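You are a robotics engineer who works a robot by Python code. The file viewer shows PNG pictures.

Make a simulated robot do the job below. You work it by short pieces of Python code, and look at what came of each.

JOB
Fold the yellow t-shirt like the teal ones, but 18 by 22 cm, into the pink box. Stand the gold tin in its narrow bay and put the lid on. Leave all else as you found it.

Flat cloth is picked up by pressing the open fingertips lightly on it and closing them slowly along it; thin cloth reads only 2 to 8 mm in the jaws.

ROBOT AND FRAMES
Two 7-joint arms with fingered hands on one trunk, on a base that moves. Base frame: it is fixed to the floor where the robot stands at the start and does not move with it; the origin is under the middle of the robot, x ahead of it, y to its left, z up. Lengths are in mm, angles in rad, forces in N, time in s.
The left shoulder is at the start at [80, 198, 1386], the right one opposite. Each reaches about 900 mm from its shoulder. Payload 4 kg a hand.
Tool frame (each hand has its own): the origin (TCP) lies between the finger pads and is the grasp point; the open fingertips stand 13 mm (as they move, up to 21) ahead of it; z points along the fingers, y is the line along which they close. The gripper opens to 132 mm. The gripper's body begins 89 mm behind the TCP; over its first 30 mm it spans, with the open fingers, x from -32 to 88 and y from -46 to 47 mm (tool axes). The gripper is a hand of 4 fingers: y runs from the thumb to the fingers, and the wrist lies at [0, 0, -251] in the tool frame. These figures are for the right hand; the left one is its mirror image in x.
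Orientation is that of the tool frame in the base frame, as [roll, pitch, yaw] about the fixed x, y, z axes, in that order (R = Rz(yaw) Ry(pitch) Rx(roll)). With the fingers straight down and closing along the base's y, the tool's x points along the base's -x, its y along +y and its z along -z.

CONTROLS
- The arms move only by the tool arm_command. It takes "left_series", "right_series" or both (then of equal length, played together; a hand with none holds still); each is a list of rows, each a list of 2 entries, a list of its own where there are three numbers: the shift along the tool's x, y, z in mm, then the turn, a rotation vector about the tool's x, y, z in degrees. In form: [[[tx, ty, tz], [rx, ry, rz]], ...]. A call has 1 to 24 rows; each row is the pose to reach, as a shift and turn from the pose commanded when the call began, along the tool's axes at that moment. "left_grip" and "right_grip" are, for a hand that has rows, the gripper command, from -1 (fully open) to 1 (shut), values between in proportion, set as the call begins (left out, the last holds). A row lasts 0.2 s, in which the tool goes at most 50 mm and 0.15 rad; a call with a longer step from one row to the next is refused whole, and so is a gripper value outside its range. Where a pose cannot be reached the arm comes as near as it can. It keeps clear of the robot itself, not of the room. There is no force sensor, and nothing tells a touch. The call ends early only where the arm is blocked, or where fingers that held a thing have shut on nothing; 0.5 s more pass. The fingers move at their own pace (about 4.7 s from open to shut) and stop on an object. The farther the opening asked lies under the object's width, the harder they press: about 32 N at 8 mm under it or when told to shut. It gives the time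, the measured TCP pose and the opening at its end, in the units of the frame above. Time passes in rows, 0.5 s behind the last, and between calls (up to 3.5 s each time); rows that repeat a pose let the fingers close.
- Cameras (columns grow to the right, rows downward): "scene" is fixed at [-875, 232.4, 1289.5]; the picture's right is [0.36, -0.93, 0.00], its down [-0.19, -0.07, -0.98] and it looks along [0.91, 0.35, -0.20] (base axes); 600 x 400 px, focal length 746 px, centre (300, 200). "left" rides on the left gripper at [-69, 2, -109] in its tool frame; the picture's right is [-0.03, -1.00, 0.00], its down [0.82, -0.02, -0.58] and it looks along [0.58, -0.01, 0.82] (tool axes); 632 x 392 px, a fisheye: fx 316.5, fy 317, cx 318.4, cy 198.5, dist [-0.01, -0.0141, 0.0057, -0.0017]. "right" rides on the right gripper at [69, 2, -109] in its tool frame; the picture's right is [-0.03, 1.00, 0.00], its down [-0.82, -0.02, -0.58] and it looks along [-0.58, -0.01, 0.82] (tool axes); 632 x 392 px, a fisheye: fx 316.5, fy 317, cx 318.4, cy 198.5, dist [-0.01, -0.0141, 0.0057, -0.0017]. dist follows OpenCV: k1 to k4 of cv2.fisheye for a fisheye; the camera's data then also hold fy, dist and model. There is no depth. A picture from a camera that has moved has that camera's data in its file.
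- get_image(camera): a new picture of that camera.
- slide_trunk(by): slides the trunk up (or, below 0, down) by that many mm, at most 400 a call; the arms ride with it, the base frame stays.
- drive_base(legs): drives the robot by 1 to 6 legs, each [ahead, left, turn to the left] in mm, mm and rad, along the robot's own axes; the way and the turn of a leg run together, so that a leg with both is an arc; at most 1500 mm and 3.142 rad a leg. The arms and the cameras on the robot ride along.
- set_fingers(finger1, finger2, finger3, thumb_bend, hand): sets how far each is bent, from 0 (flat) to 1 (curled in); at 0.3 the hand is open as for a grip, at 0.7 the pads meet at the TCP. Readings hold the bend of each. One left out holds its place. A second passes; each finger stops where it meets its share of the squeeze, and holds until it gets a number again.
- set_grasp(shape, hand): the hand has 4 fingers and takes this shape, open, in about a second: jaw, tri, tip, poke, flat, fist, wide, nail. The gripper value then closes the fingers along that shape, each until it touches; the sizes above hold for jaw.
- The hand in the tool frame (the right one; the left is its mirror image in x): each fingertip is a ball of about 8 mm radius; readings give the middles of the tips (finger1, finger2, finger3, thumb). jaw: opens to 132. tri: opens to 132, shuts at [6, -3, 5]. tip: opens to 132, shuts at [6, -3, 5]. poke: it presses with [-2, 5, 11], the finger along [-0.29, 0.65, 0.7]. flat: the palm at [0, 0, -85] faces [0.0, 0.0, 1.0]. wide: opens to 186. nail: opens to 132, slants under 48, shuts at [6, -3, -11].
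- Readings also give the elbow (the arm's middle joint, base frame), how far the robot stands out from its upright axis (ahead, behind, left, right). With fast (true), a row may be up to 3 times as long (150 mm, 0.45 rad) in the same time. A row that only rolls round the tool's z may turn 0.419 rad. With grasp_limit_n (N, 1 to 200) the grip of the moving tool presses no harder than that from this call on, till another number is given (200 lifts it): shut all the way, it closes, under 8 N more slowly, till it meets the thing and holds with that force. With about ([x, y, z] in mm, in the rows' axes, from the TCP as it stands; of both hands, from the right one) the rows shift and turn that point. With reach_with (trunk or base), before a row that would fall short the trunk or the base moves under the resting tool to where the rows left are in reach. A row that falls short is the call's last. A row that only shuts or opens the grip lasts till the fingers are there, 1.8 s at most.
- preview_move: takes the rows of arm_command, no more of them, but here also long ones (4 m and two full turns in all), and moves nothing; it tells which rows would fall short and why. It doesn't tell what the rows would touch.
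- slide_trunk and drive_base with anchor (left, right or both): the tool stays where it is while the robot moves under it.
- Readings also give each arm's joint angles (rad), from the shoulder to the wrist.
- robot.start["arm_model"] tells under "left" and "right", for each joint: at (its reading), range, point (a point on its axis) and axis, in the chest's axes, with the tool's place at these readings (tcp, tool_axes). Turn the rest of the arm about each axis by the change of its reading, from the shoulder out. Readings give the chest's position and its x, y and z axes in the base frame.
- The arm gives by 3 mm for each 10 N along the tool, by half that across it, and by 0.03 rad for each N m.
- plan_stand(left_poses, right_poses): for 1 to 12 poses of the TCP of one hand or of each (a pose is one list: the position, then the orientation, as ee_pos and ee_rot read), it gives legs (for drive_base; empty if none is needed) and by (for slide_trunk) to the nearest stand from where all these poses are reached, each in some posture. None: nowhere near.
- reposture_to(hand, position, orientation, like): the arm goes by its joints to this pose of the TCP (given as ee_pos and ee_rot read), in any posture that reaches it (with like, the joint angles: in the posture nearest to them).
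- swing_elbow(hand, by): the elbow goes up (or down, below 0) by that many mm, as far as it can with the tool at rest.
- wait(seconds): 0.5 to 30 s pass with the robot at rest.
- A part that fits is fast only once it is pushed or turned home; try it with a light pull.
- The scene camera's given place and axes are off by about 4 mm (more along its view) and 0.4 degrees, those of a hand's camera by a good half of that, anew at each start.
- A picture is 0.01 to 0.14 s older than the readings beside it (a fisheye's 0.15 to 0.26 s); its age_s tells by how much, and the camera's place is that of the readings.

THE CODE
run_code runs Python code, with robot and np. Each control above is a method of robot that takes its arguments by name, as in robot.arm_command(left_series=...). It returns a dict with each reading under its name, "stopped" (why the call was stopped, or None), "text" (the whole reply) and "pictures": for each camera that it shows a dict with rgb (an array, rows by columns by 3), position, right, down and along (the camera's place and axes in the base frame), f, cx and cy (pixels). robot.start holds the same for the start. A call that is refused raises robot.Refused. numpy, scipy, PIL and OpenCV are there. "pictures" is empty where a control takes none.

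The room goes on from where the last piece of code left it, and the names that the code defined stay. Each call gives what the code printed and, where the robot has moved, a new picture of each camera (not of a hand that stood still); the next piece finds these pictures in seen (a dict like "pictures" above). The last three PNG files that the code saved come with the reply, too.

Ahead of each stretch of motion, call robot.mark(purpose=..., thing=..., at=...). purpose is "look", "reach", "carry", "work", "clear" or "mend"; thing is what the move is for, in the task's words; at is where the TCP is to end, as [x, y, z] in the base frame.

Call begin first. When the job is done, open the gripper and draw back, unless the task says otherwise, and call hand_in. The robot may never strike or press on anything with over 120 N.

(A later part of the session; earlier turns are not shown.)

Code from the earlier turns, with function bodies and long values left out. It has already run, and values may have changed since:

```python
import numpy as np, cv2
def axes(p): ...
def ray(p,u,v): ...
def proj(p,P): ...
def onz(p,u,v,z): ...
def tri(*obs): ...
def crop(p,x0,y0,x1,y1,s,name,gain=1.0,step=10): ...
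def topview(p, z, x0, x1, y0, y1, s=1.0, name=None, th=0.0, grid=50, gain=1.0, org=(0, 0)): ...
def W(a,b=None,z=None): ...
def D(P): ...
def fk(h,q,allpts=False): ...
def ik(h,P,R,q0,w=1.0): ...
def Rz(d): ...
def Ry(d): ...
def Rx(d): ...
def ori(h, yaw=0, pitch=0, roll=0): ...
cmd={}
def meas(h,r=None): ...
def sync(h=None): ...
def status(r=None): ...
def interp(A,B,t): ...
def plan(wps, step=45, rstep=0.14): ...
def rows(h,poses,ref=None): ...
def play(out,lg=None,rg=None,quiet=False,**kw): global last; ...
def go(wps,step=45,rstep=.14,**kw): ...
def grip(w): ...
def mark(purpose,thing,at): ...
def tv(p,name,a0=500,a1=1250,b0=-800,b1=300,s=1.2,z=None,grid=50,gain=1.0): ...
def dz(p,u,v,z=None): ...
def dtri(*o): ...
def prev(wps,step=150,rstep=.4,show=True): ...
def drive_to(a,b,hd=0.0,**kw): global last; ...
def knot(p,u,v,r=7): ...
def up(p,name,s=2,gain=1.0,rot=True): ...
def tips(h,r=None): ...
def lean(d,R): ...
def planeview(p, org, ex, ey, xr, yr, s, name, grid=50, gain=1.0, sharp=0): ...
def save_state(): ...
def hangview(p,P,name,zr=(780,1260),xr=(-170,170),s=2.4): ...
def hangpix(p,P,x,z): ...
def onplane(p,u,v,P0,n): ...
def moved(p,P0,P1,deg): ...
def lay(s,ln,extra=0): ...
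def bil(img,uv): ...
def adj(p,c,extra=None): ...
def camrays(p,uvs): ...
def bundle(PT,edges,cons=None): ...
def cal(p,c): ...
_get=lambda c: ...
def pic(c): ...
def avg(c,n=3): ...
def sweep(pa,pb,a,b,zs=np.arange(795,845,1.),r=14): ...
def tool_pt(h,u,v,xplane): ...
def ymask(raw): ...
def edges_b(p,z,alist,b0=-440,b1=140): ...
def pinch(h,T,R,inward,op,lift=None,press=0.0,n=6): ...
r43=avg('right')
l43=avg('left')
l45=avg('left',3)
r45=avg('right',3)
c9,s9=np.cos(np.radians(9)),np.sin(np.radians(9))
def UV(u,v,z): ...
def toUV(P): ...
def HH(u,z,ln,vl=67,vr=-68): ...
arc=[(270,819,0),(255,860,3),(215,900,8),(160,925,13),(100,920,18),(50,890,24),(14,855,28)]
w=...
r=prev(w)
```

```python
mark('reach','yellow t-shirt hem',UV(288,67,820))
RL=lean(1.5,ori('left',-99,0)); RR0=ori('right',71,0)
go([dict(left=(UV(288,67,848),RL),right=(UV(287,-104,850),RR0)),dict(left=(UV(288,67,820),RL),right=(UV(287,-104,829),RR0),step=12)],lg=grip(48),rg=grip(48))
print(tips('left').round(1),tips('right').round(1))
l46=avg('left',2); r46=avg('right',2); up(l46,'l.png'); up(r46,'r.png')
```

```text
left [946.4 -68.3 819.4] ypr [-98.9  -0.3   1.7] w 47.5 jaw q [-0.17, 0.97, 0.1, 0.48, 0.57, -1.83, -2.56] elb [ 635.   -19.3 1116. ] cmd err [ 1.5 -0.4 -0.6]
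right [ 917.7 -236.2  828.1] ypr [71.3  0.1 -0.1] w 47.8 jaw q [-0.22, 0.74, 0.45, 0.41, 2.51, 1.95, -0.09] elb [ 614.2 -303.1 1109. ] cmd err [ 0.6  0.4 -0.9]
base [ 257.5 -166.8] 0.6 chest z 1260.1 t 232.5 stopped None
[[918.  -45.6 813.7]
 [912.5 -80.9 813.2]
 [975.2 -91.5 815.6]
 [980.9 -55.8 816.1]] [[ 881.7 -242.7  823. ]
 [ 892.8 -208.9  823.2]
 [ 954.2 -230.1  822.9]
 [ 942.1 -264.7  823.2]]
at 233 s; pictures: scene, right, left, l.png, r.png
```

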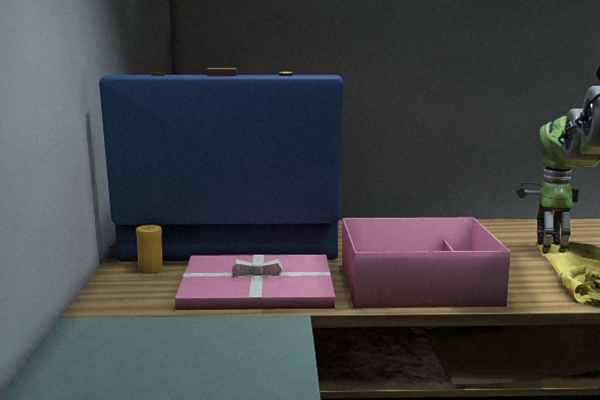

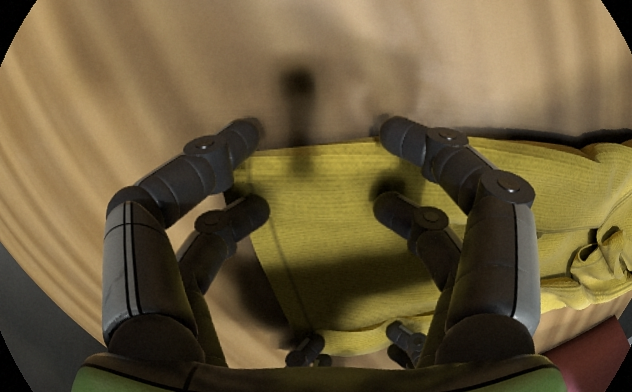

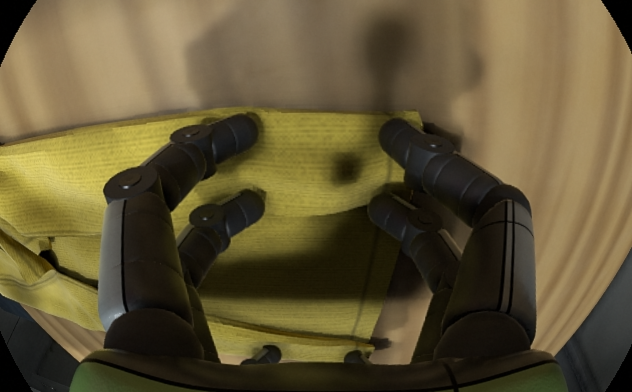

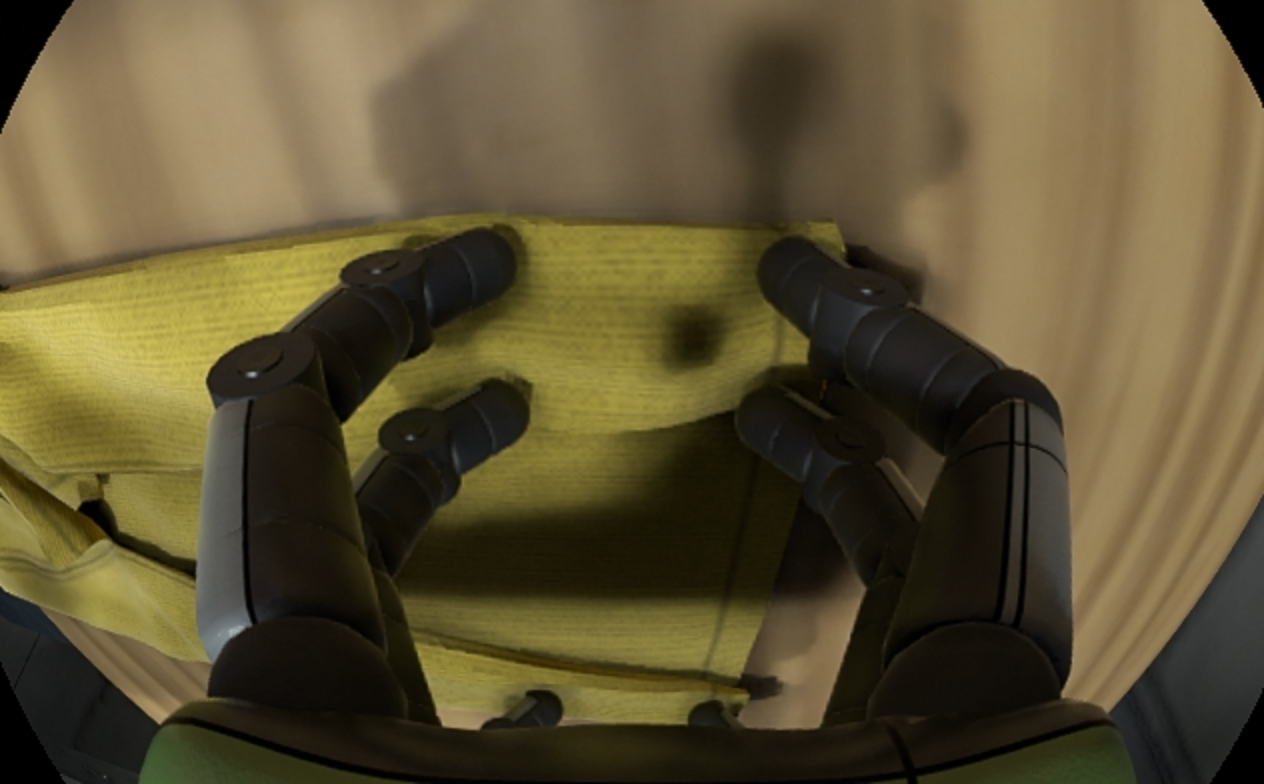

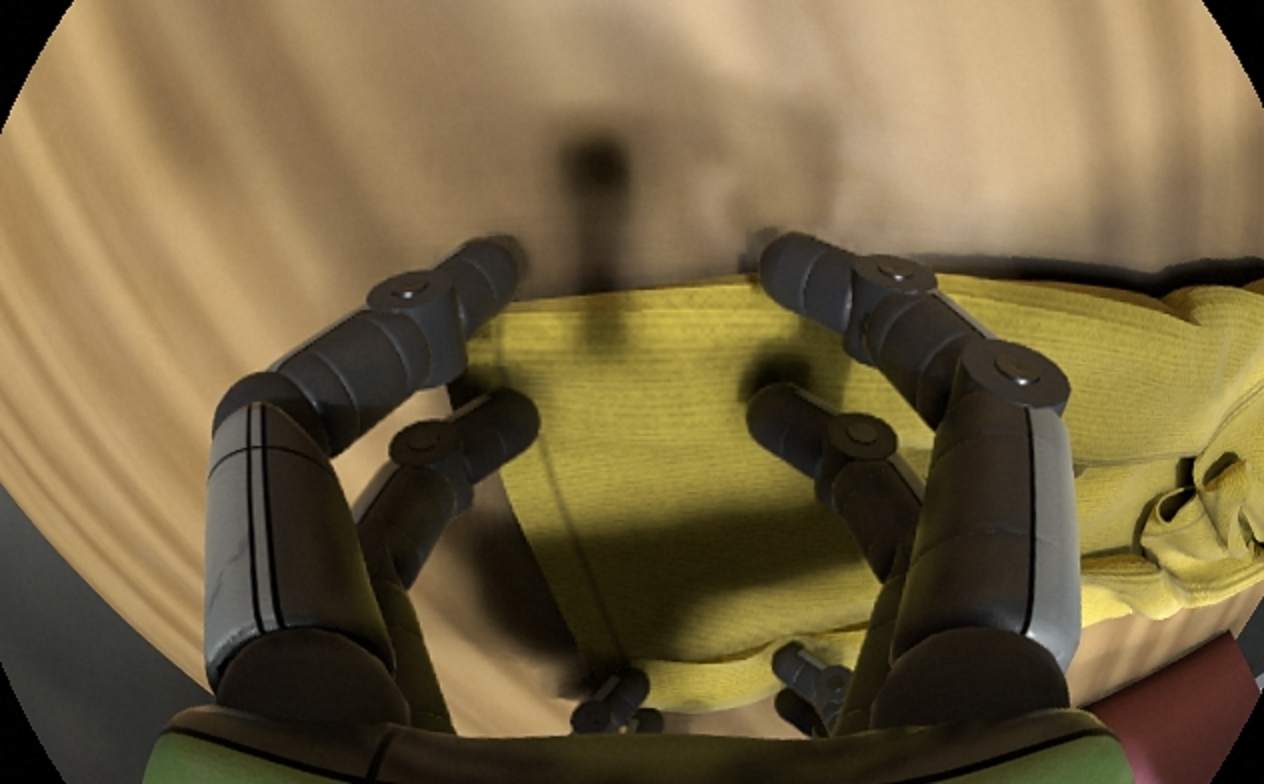

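```python
mark('work','yellow t-shirt right flap',UV(287,-68,823))
RR1=ori('right',81,0)
go([dict(left=(UV(287,67,817),RL),right=(UV(287,-102,824),RR0)),dict(right=(UV(287,-68,823),RR1),step=10)])
print(tips('left').round(1),tips('right').round(1))
l46=avg('left',2); r46=avg('right',2); up(l46,'l.png'); up(r46,'r.png'); tv(r46,'tr.png',700,1050,-320,30,2.5,z=808,grid=25)
```

```text
left [946.3 -68.4 818.4] ypr [-98.9  -0.3   1.7] w 49.4 jaw q [-0.17, 0.97, 0.1, 0.48, 0.57, -1.83, -2.56] elb [ 635.   -19.3 1117. ] cmd err [ 2.3 -0.6  1.4]
right [ 922.8 -200.5  823.3] ypr [81.2 -0.1 -0.2] w 47.8 jaw q [-0.27, 0.89, 0.3, 0.34, 2.55, 1.85, -0.15] elb [ 626.5 -283.3 1125. ] cmd err [-0.   0.6  0.3]
base [ 257.5 -166.8] 0.6 chest z 1260.1 t 234.0 stopped None
[[917.8 -45.7 812.7]
 [912.4 -80.9 812.2]
 [975.1 -91.6 814.6]
 [980.9 -55.2 815.2]] [[ 888.4 -213.1  818.2]
 [ 893.5 -178.   818.2]
 [ 957.7 -188.3  818.1]
 [ 951.7 -224.4  818.6]]
at 234 s; pictures: scene, right, l.png, r.png, tr.png
```

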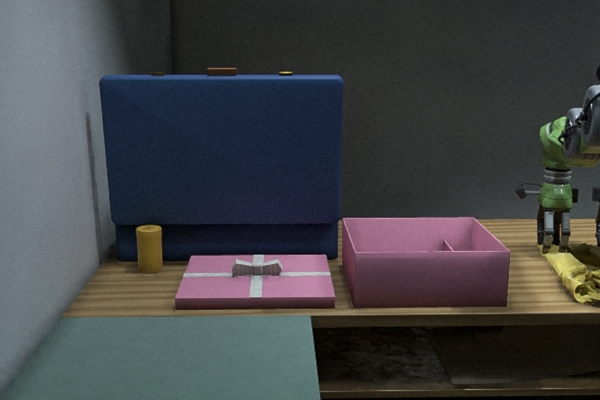

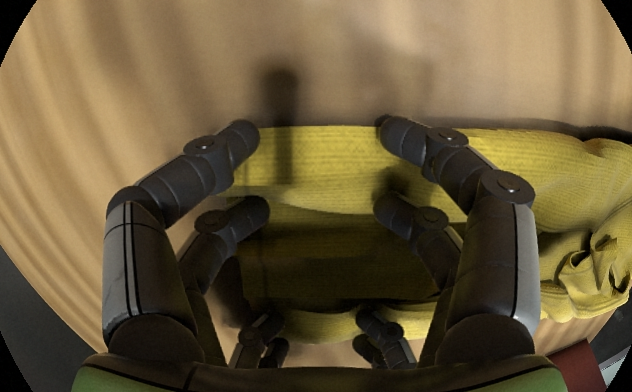

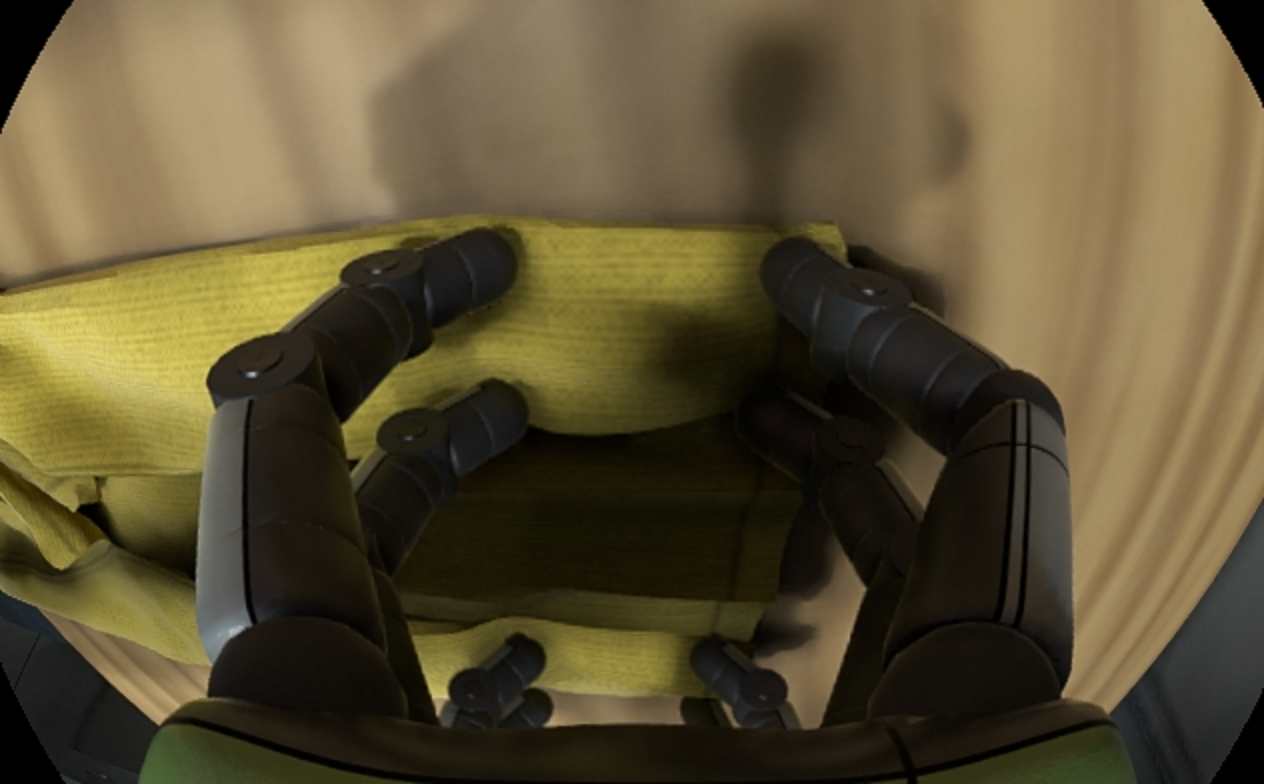

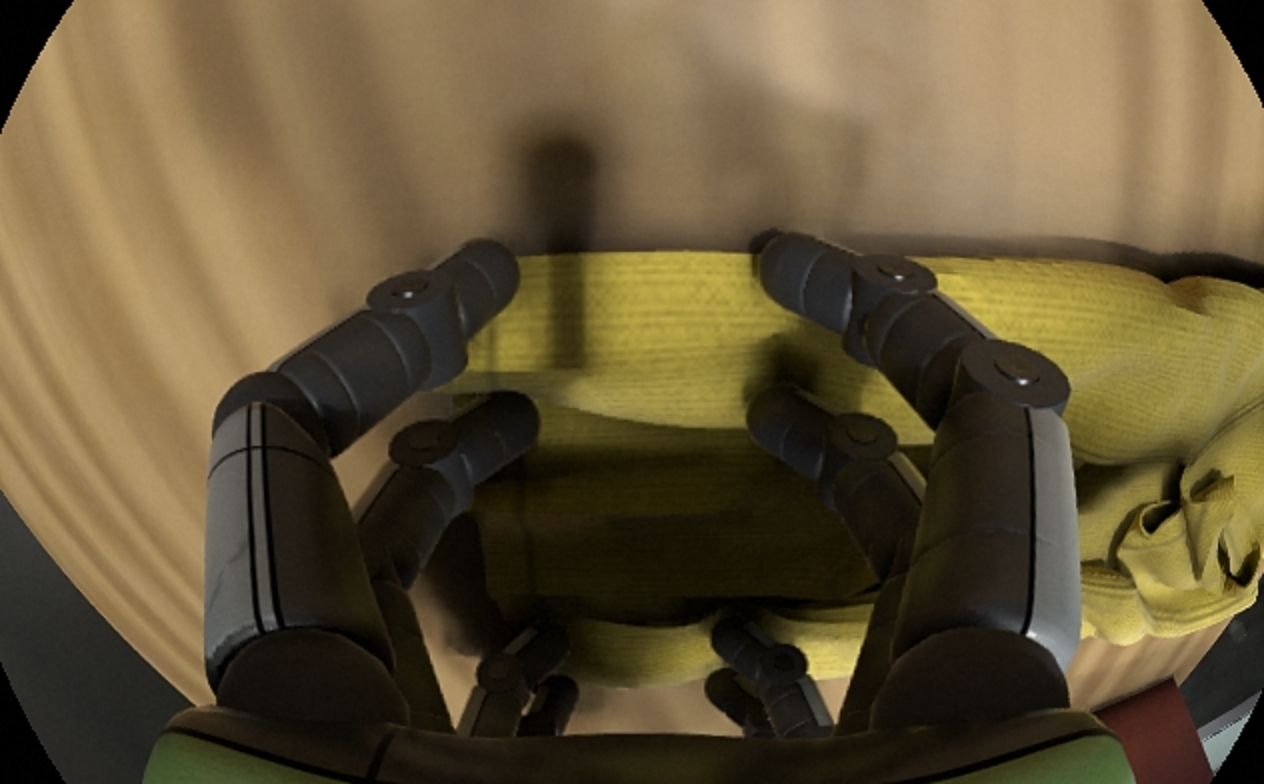

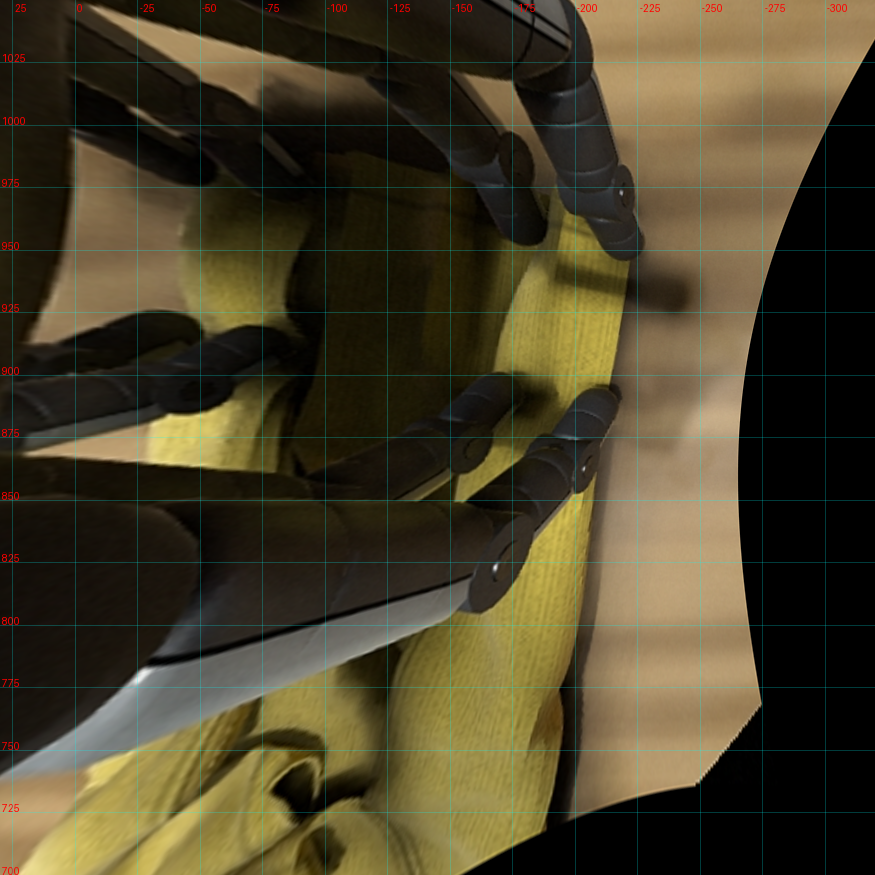

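```python
RB=ori('right',-15,0,4)
w=[dict(right=(UV(287,-101,823),RR0),step=14),dict(right=(UV(288,-106,850),ori('right',62,0))),dict(right=(UV(292,-112,862),RB))]
prev(w+[dict(right=(UV(295,-107,817),RB)),dict(right=(UV(295,-85,860),RB)),dict(right=(UV(295,-50,860),ori('right',-6,0,4))),dict(right=(UV(295,-50,824),ori('right',-6,0,4)))])
```

```text
12 rows: every row is in reach
at 234 s; pictures: scene
```

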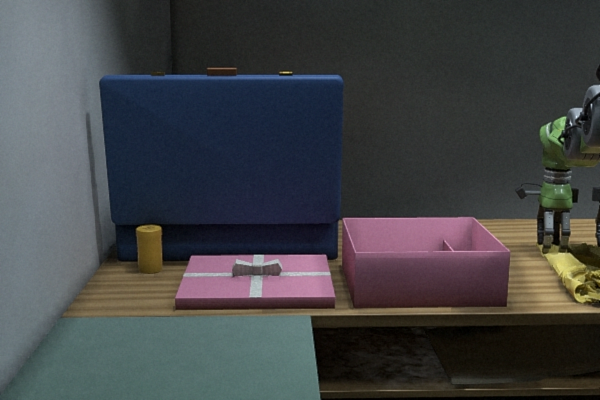

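```python
mark('mend','yellow t-shirt right flap',UV(292,-112,862))
go(w[:1],quiet=True)
go(w[1:],rg=grip(36))
l47=avg('left',2); r47=avg('right',2); up(l47,'l.png'); up(r47,'r.png'); tv(r47,'tr.png',750,1050,-320,-20,3,z=810,grid=25)
```

```text
left [946.5 -68.4 818.8] ypr [-98.9  -0.3   1.7] w 47.9 jaw q [-0.17, 0.98, 0.09, 0.47, 0.57, -1.83, -2.56] elb [ 635.   -19.3 1117. ] cmd err [ 2.5 -0.7  1.8]
right [ 920.  -245.2  861.8] ypr [-14.9   0.3   4.1] w 37.1 jaw q [-0.17, 0.71, 0.39, 0.67, 2.46, 2.15, 1.27] elb [ 608.9 -316.1 1089. ] cmd err [-0.8  0.1 -0.2]
base [ 257.5 -166.8] 0.6 chest z 1260.1 t 238.0 stopped None
at 238 s; pictures: scene, right, l.png, r.png, tr.png
```

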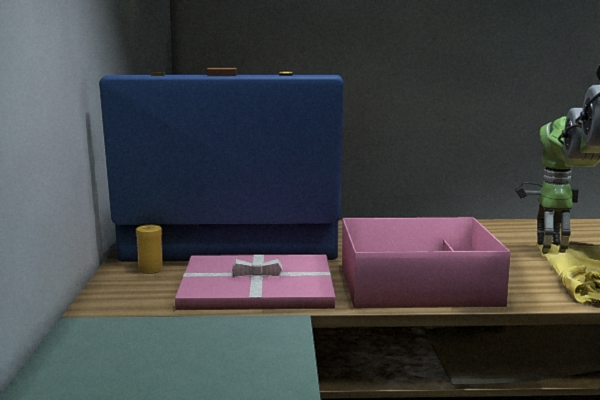

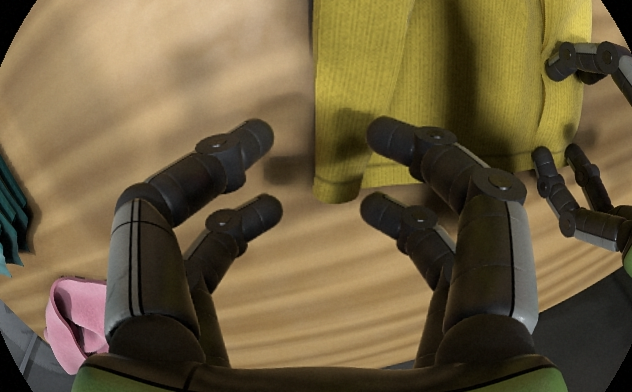

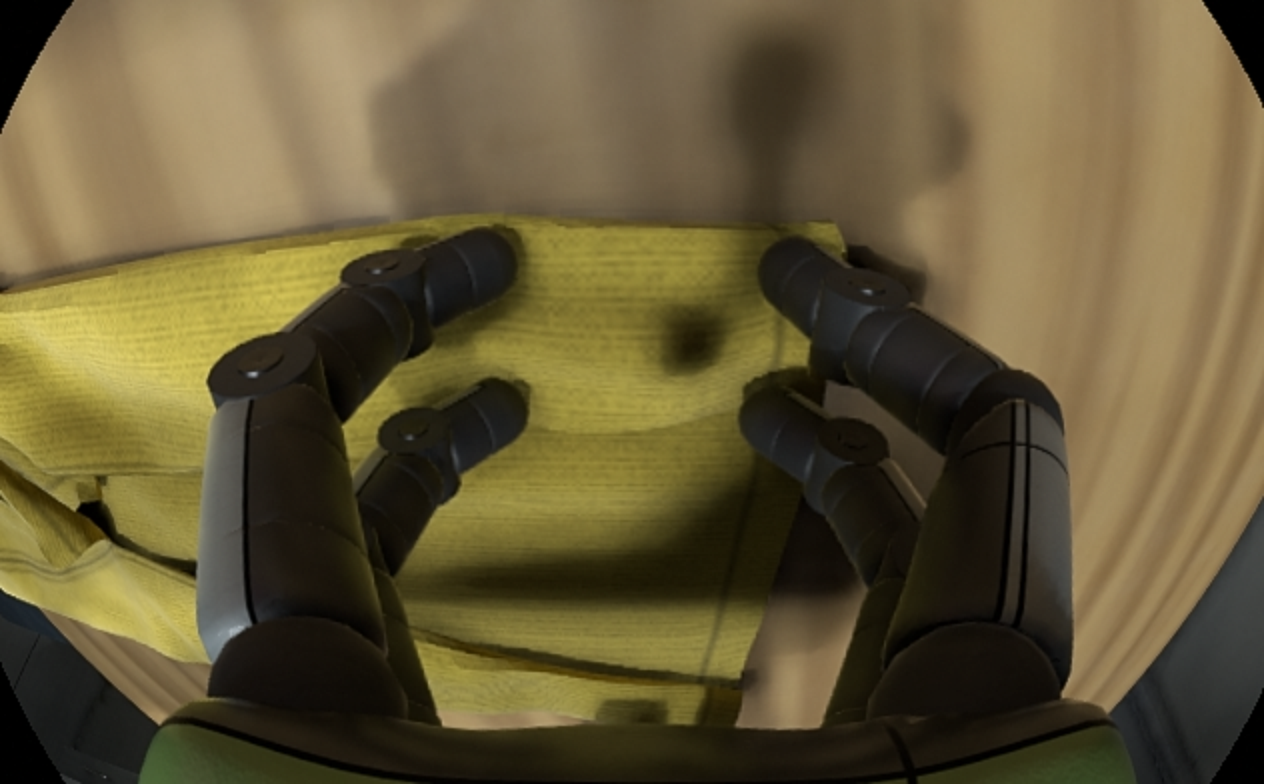

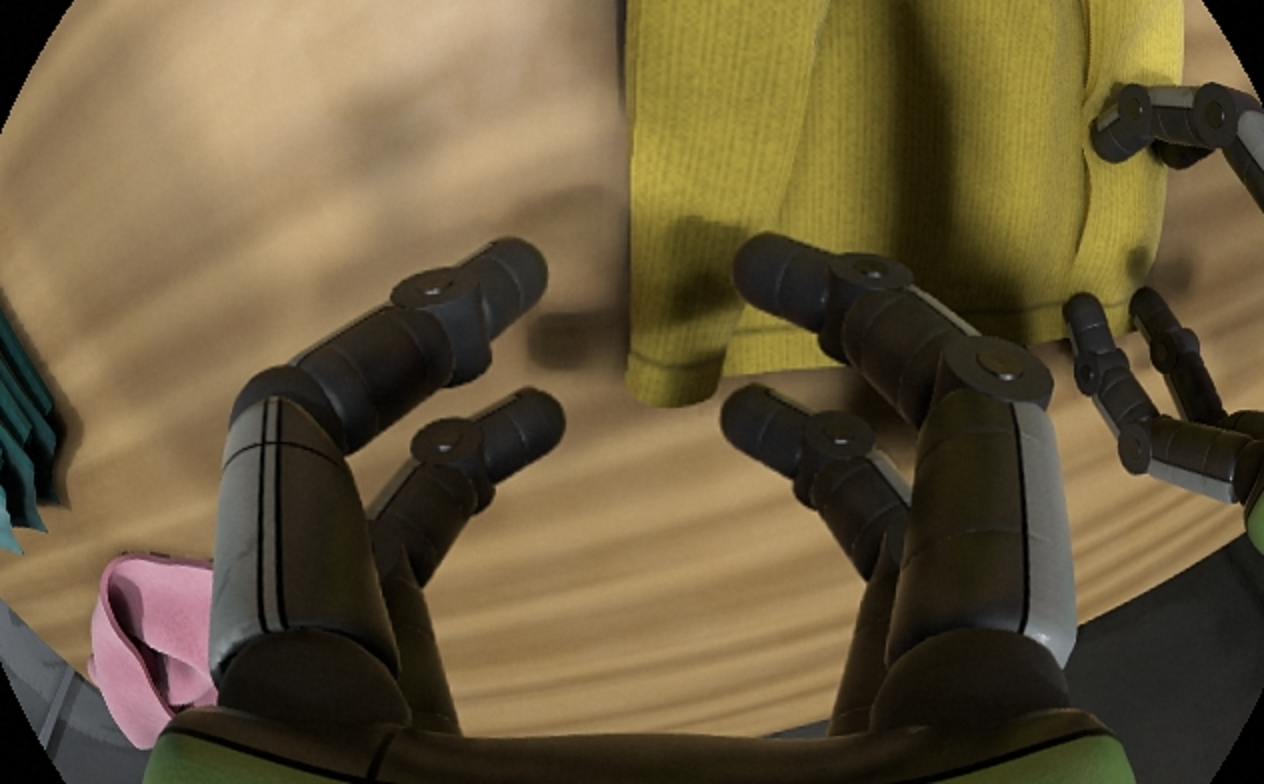

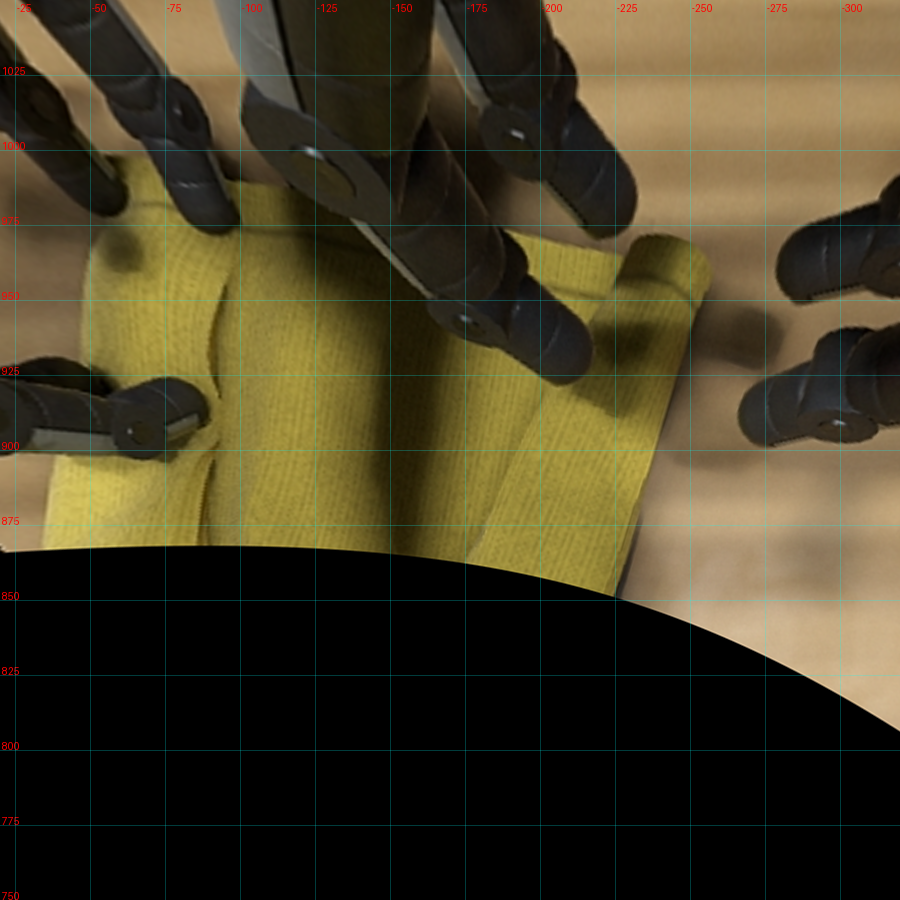

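```python
mark('reach','yellow t-shirt right flap',(918,-245.5,815.5))
RB=ori('right',-20,0,4)
T=np.array([918,-245.5,815.5])
go([dict(right=(T+[0,0,20],RB)),dict(right=(T,RB),step=10)])
mark('work','yellow t-shirt right flap',(930,-215,850))
pinch('right',T,RB,(0.342,0.94,0),36,press=1.0,lift=(3,8,22))
l48=avg('left',2); r48=avg('right',2); up(l48,'l.png'); up(r48,'r.png')
```

```text
left [946.1 -68.5 818.9] ypr [-98.9  -0.3   1.7] w 47.8 jaw q [-0.17, 0.98, 0.09, 0.47, 0.57, -1.83, -2.56] elb [ 635.   -19.3 1117. ] cmd err [ 2.2 -0.8  1.9]
right [ 918.4 -244.8  817.5] ypr [-19.8   0.4   4.3] w 37.2 jaw q [-0.18, 0.72, 0.28, 0.68, 2.54, 2.0, 1.44] elb [ 605.4 -316.9 1074. ] cmd err [0.4 0.7 2. ]
base [ 257.5 -166.8] 0.6 chest z 1260.2 t 239.0 stopped None
left [946.4 -68.5 818.5] ypr [-98.9  -0.3   1.7] w 47.4 jaw q [-0.17, 0.97, 0.1, 0.48, 0.57, -1.83, -2.56] elb [ 635.   -19.3 1117. ] cmd err [ 2.5 -0.8  1.5]
right [ 927.3 -220.2  836.2] ypr [-19.8   0.3   4.2] w 0.0 jaw q [-0.21, 0.81, 0.25, 0.62, 2.54, 2.0, 1.48] elb [ 616.4 -303.  1092. ] cmd err [ 0.2  0.4 -0.3]
base [ 257.5 -166.7] 0.6 chest z 1260.1 t 241.9 stopped None
[[18.2, 6.3, 2.7], [-17.3, 5.7, 5.9], [-18.4, -9.1, 7.0], [19.3, -2.5, 5.5]]
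at 242 s; pictures: scene, right, l.png, r.png
```

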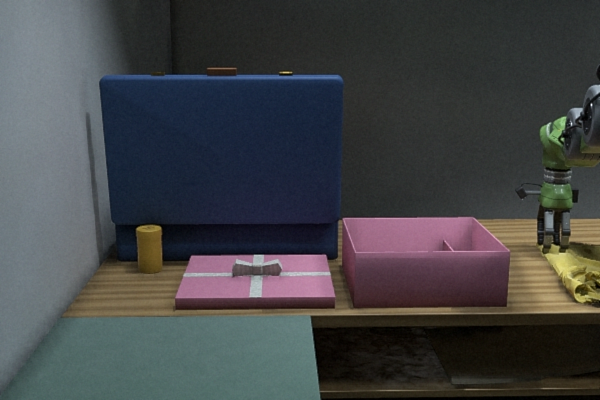

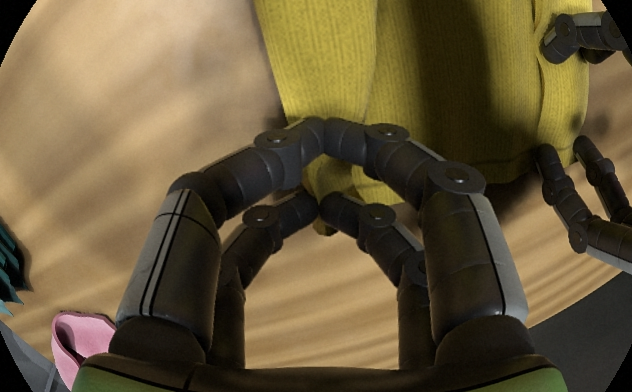

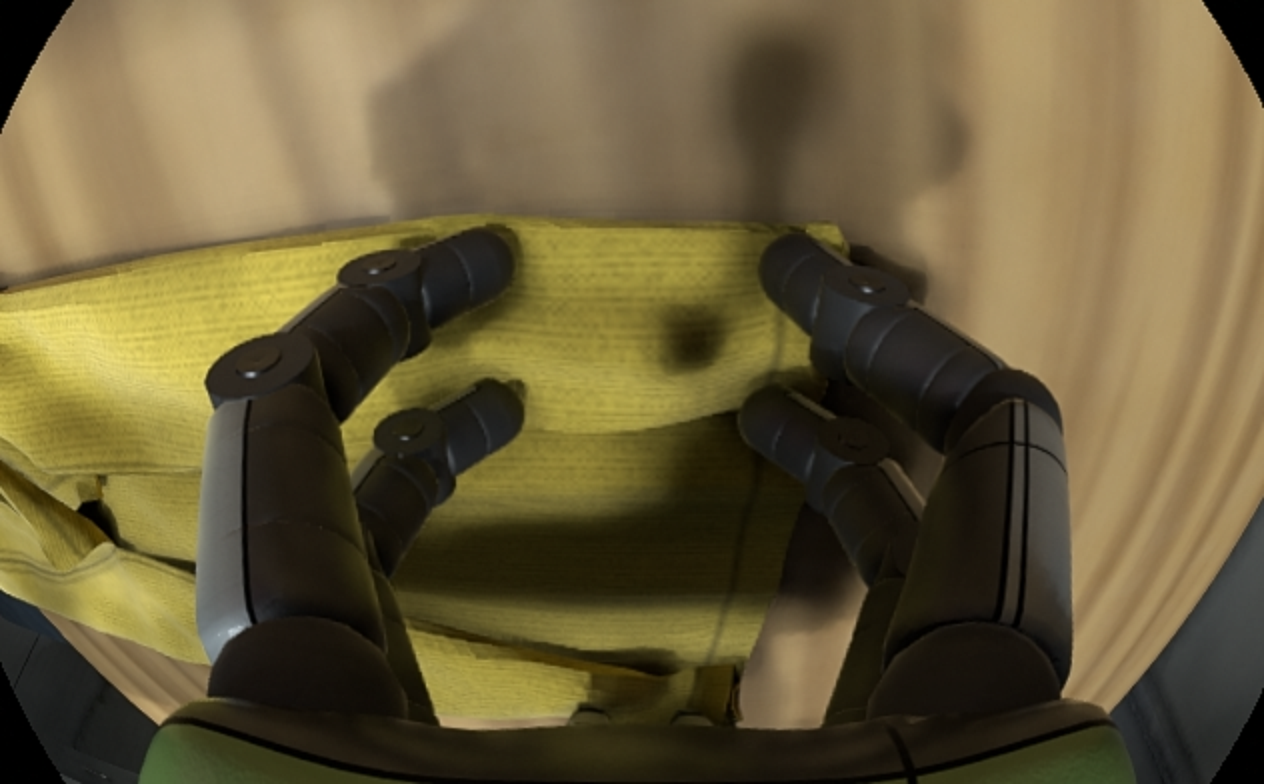

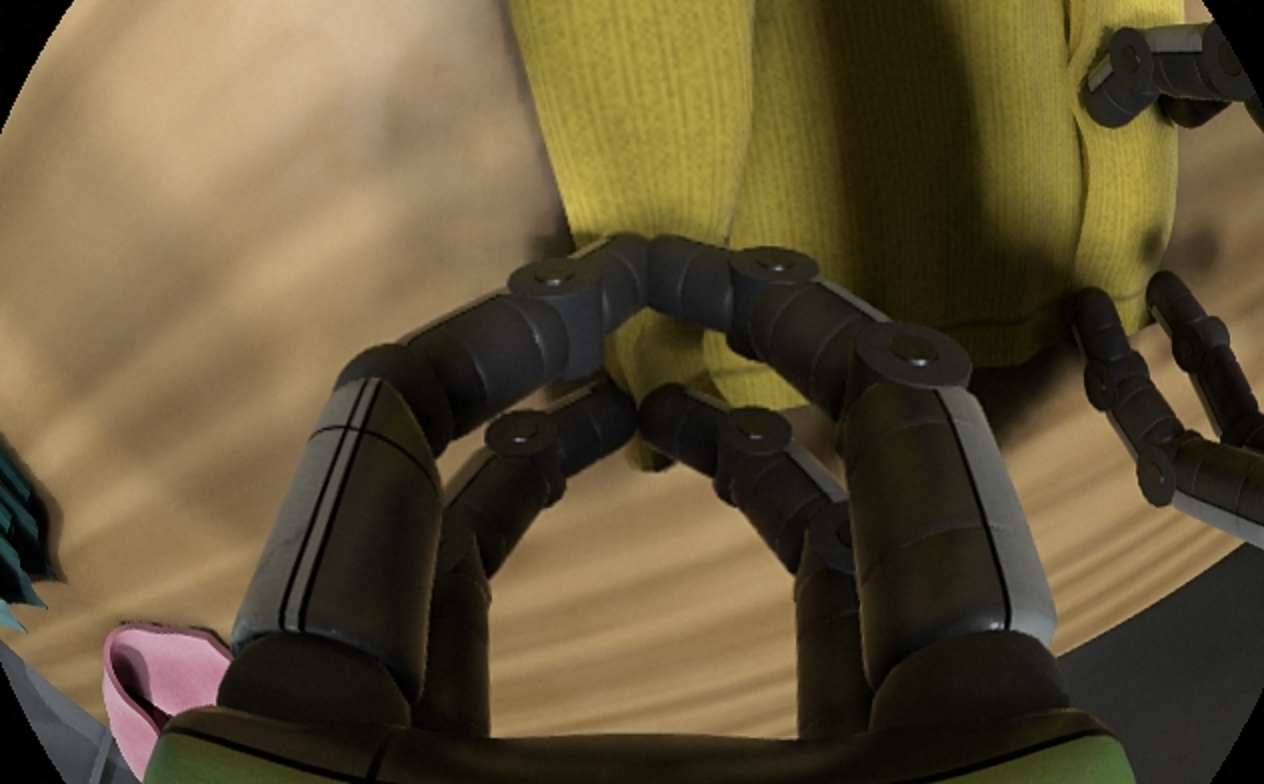

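```python
crop(r48,250,90,400,260,6,'c1.png',2.0); crop(l48,200,280,420,380,5,'c2.png',2.0)
s48=avg('scene',3); crop(s48,510,200,600,310,8,'c3.png',1.5)
```

```text
at 246 s; pictures: c1.png, c2.png, c3.png
```

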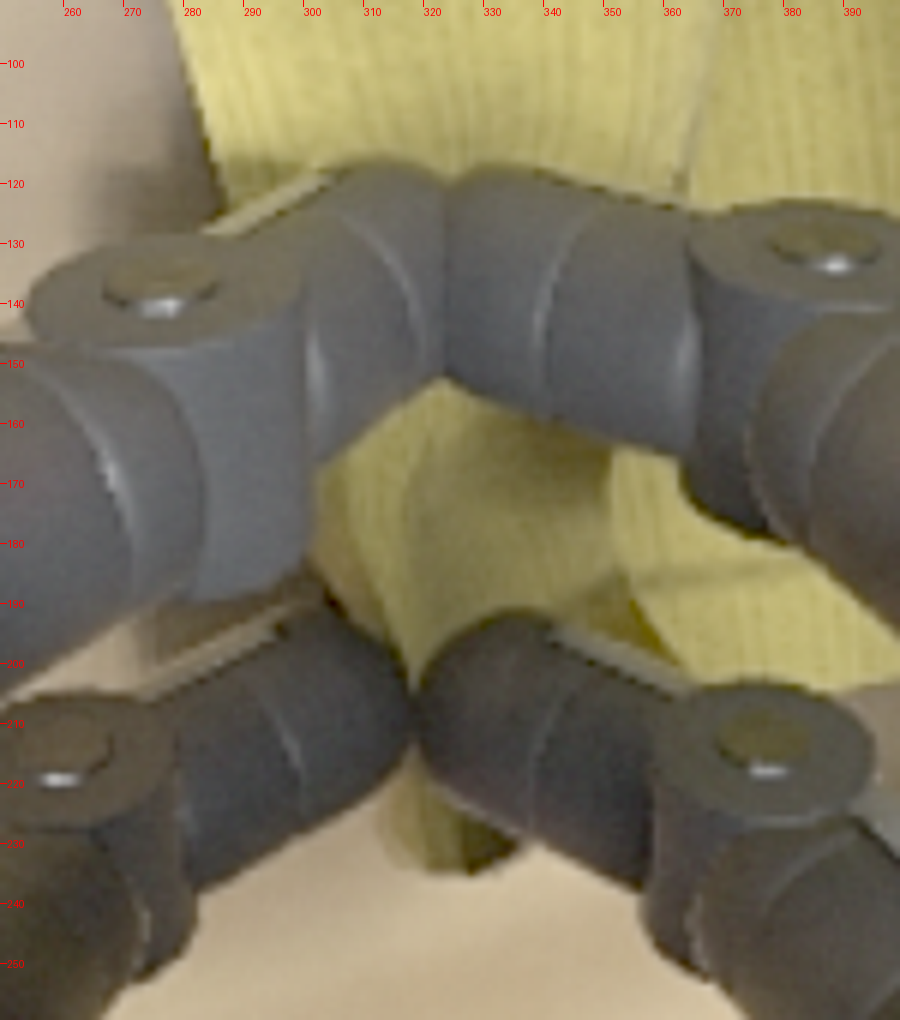

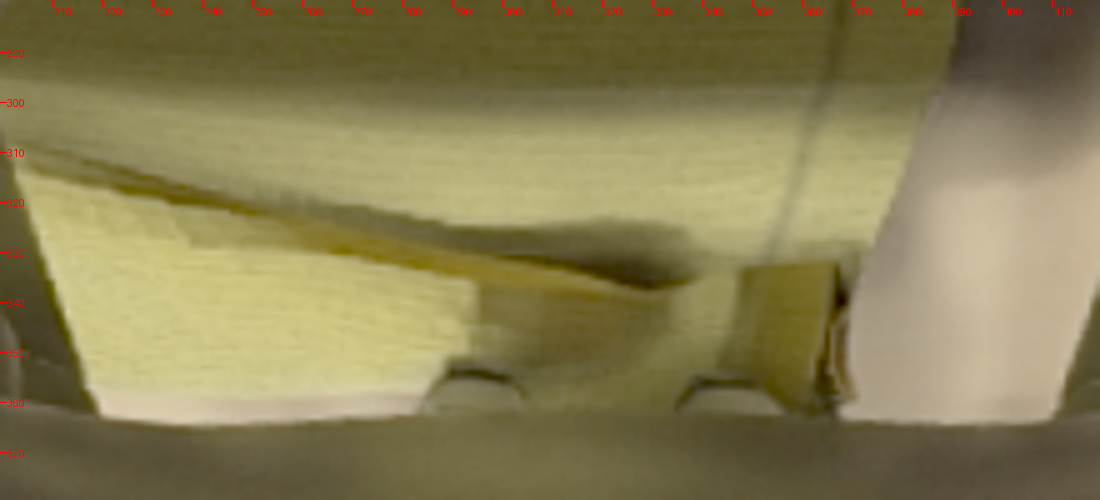

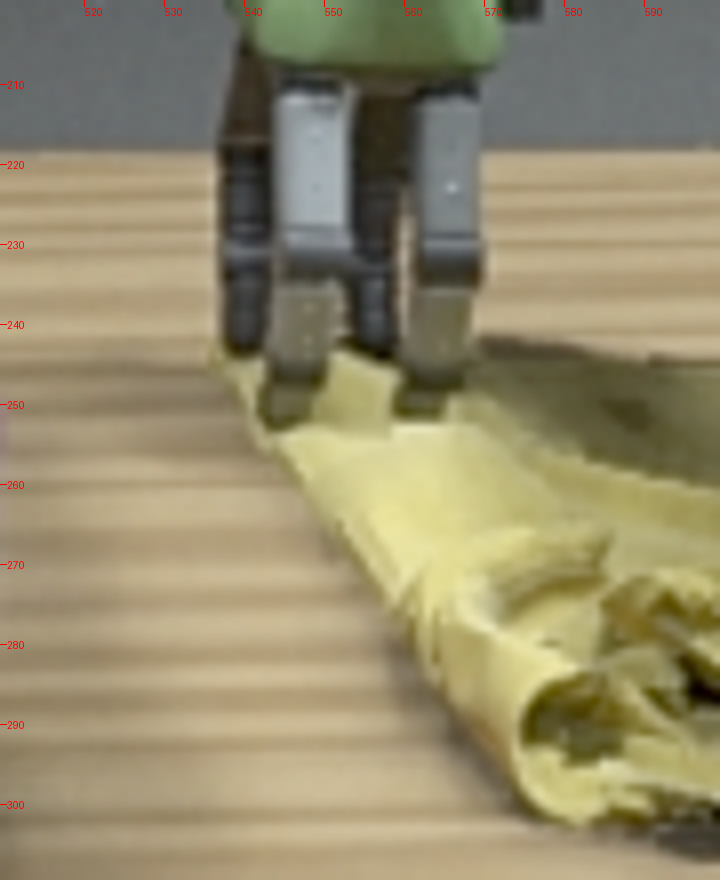

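```python
P0=cmd['right'][0].copy(); vin=np.array([s9,c9,0])
RB2=ori('right',-10,0,4)
go([dict(right=(P0+vin*14+[0,0,16],RB),step=10),dict(right=(P0+vin*36+[0,0,12],RB2),step=10)])
l48=avg('left',2); r48=avg('right',2); up(l48,'l.png'); up(r48,'r.png',gain=1.4)
```

```text
left [946.1 -68.6 818.6] ypr [-99.   -0.2   1.5] w 48.7 jaw q [-0.17, 0.98, 0.09, 0.47, 0.57, -1.83, -2.56] elb [ 636.3  -18.7 1118. ] cmd err [ 2.1 -0.9  1.6]
right [ 932.4 -184.5  848.7] ypr [-10.1   0.1   3.9] w 0.0 jaw q [-0.26, 0.95, 0.17, 0.52, 2.57, 1.94, 1.39] elb [ 629.6 -283.5 1120. ] cmd err [-0.4  0.5  0.2]
base [ 257.5 -166.8] 0.6 chest z 1260.1 t 250.8 stopped None
at 251 s; pictures: scene, right, l.png, r.png
```

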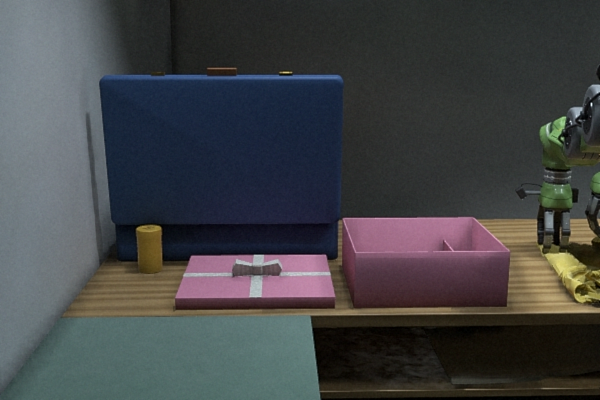

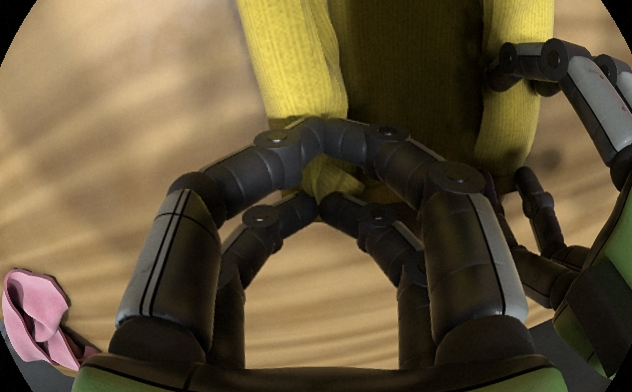

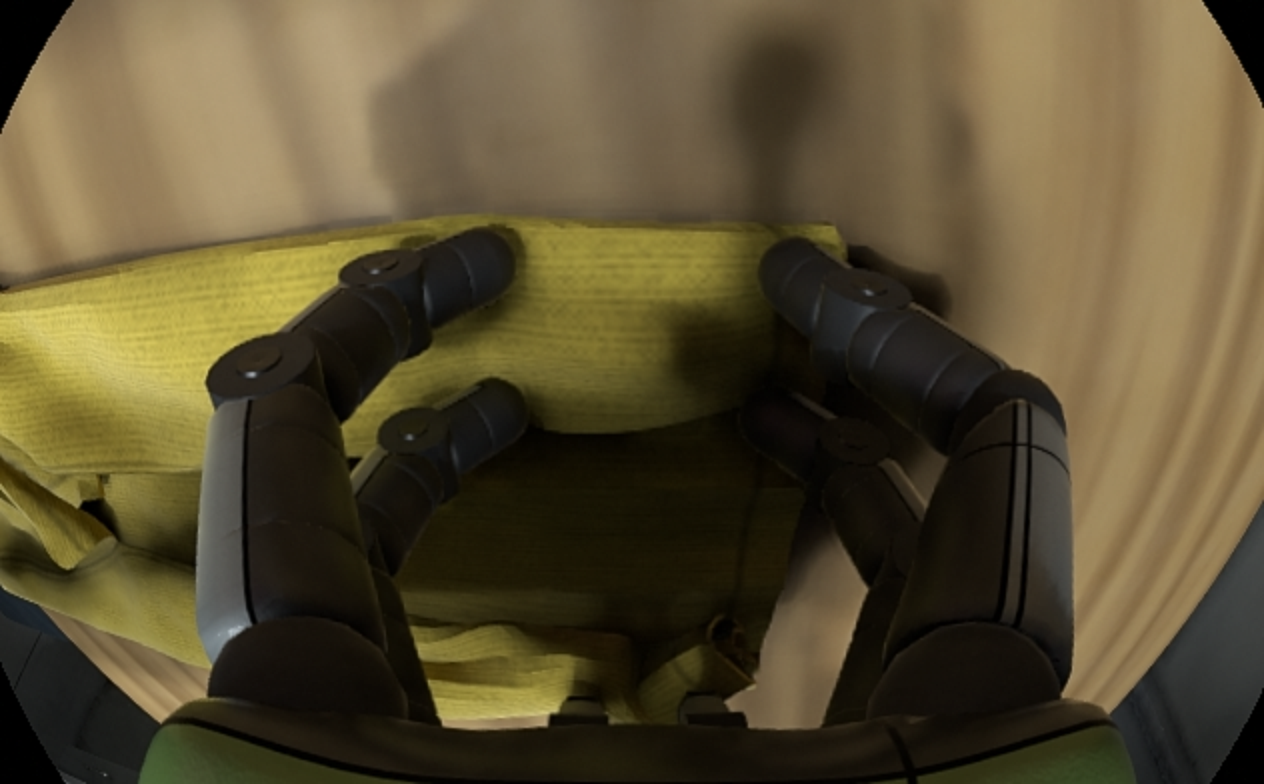

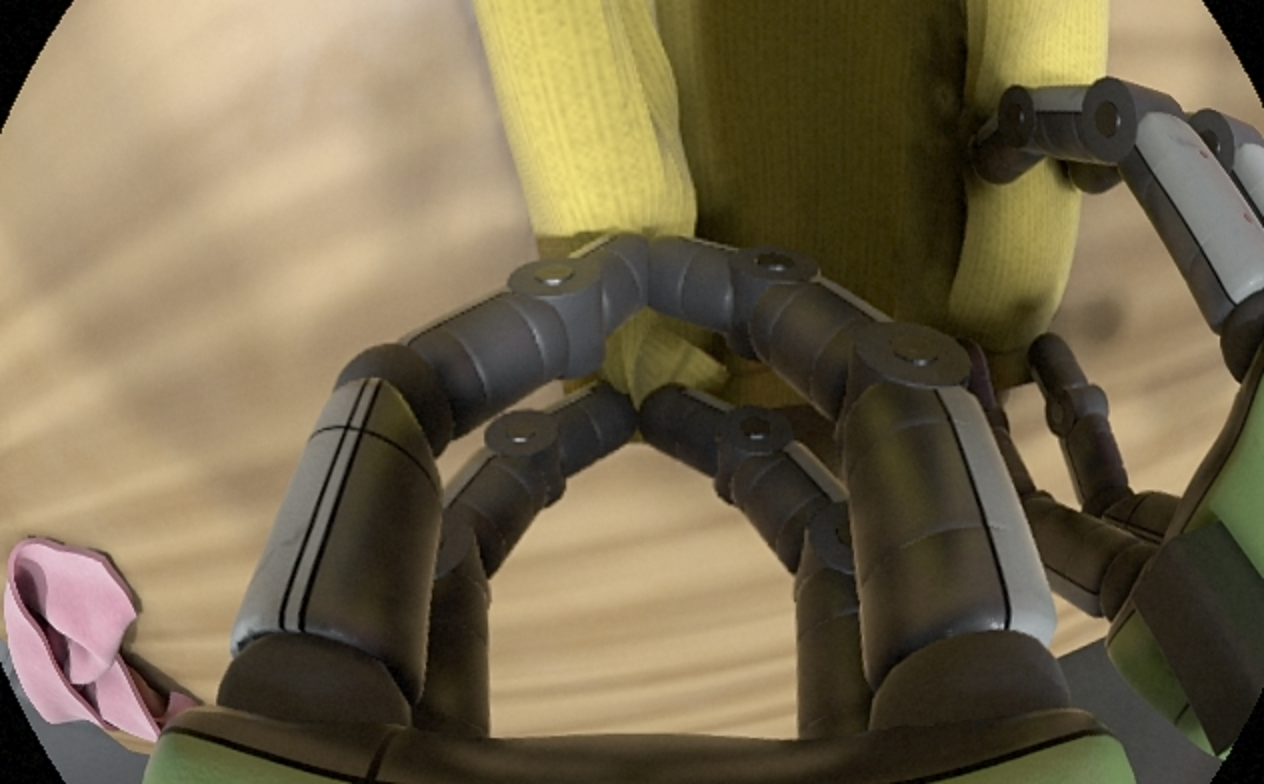

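```python
l48=avg('left',4); r48=avg('right',4)
crop(l48,190,200,430,380,4.5,'c2.png',3.0); crop(r48,220,0,520,240,3.6,'c1.png',2.0)
s48=avg('scene',3); crop(s48,510,200,600,310,8,'c3.png',1.5)
```

```text
Traceback (most recent call last):
  File "code97", line 2, in <module>
    crop(l48,190,200,430,380,4.5,'c2.png',3.0); crop(r48,220,0,520,240,3.6,'c1.png',2.0)
    ~~~~^^^^^^^^^^^^^^^^^^^^^^^^^^^^^^^^^^^^^^
  File "code2", line 37, in crop
    im=Image.fromarray(a).crop((x0,y0,x1,y1)).resize(((x1-x0)*s,(y1-y0)*s),Image.BICUBIC)
TypeError: 'float' object cannot be interpreted as an integer
at 255 s; pictures: none, as the robot has not moved
```

```python
crop(l48,190,200,430,380,5,'c2.png',3.0); crop(r48,220,0,520,240,4,'c1.png',2.0)
s48=avg('scene',3); crop(s48,510,200,600,310,8,'c3.png',1.5)
```

```text
at 258 s; pictures: c2.png, c1.png, c3.png
```

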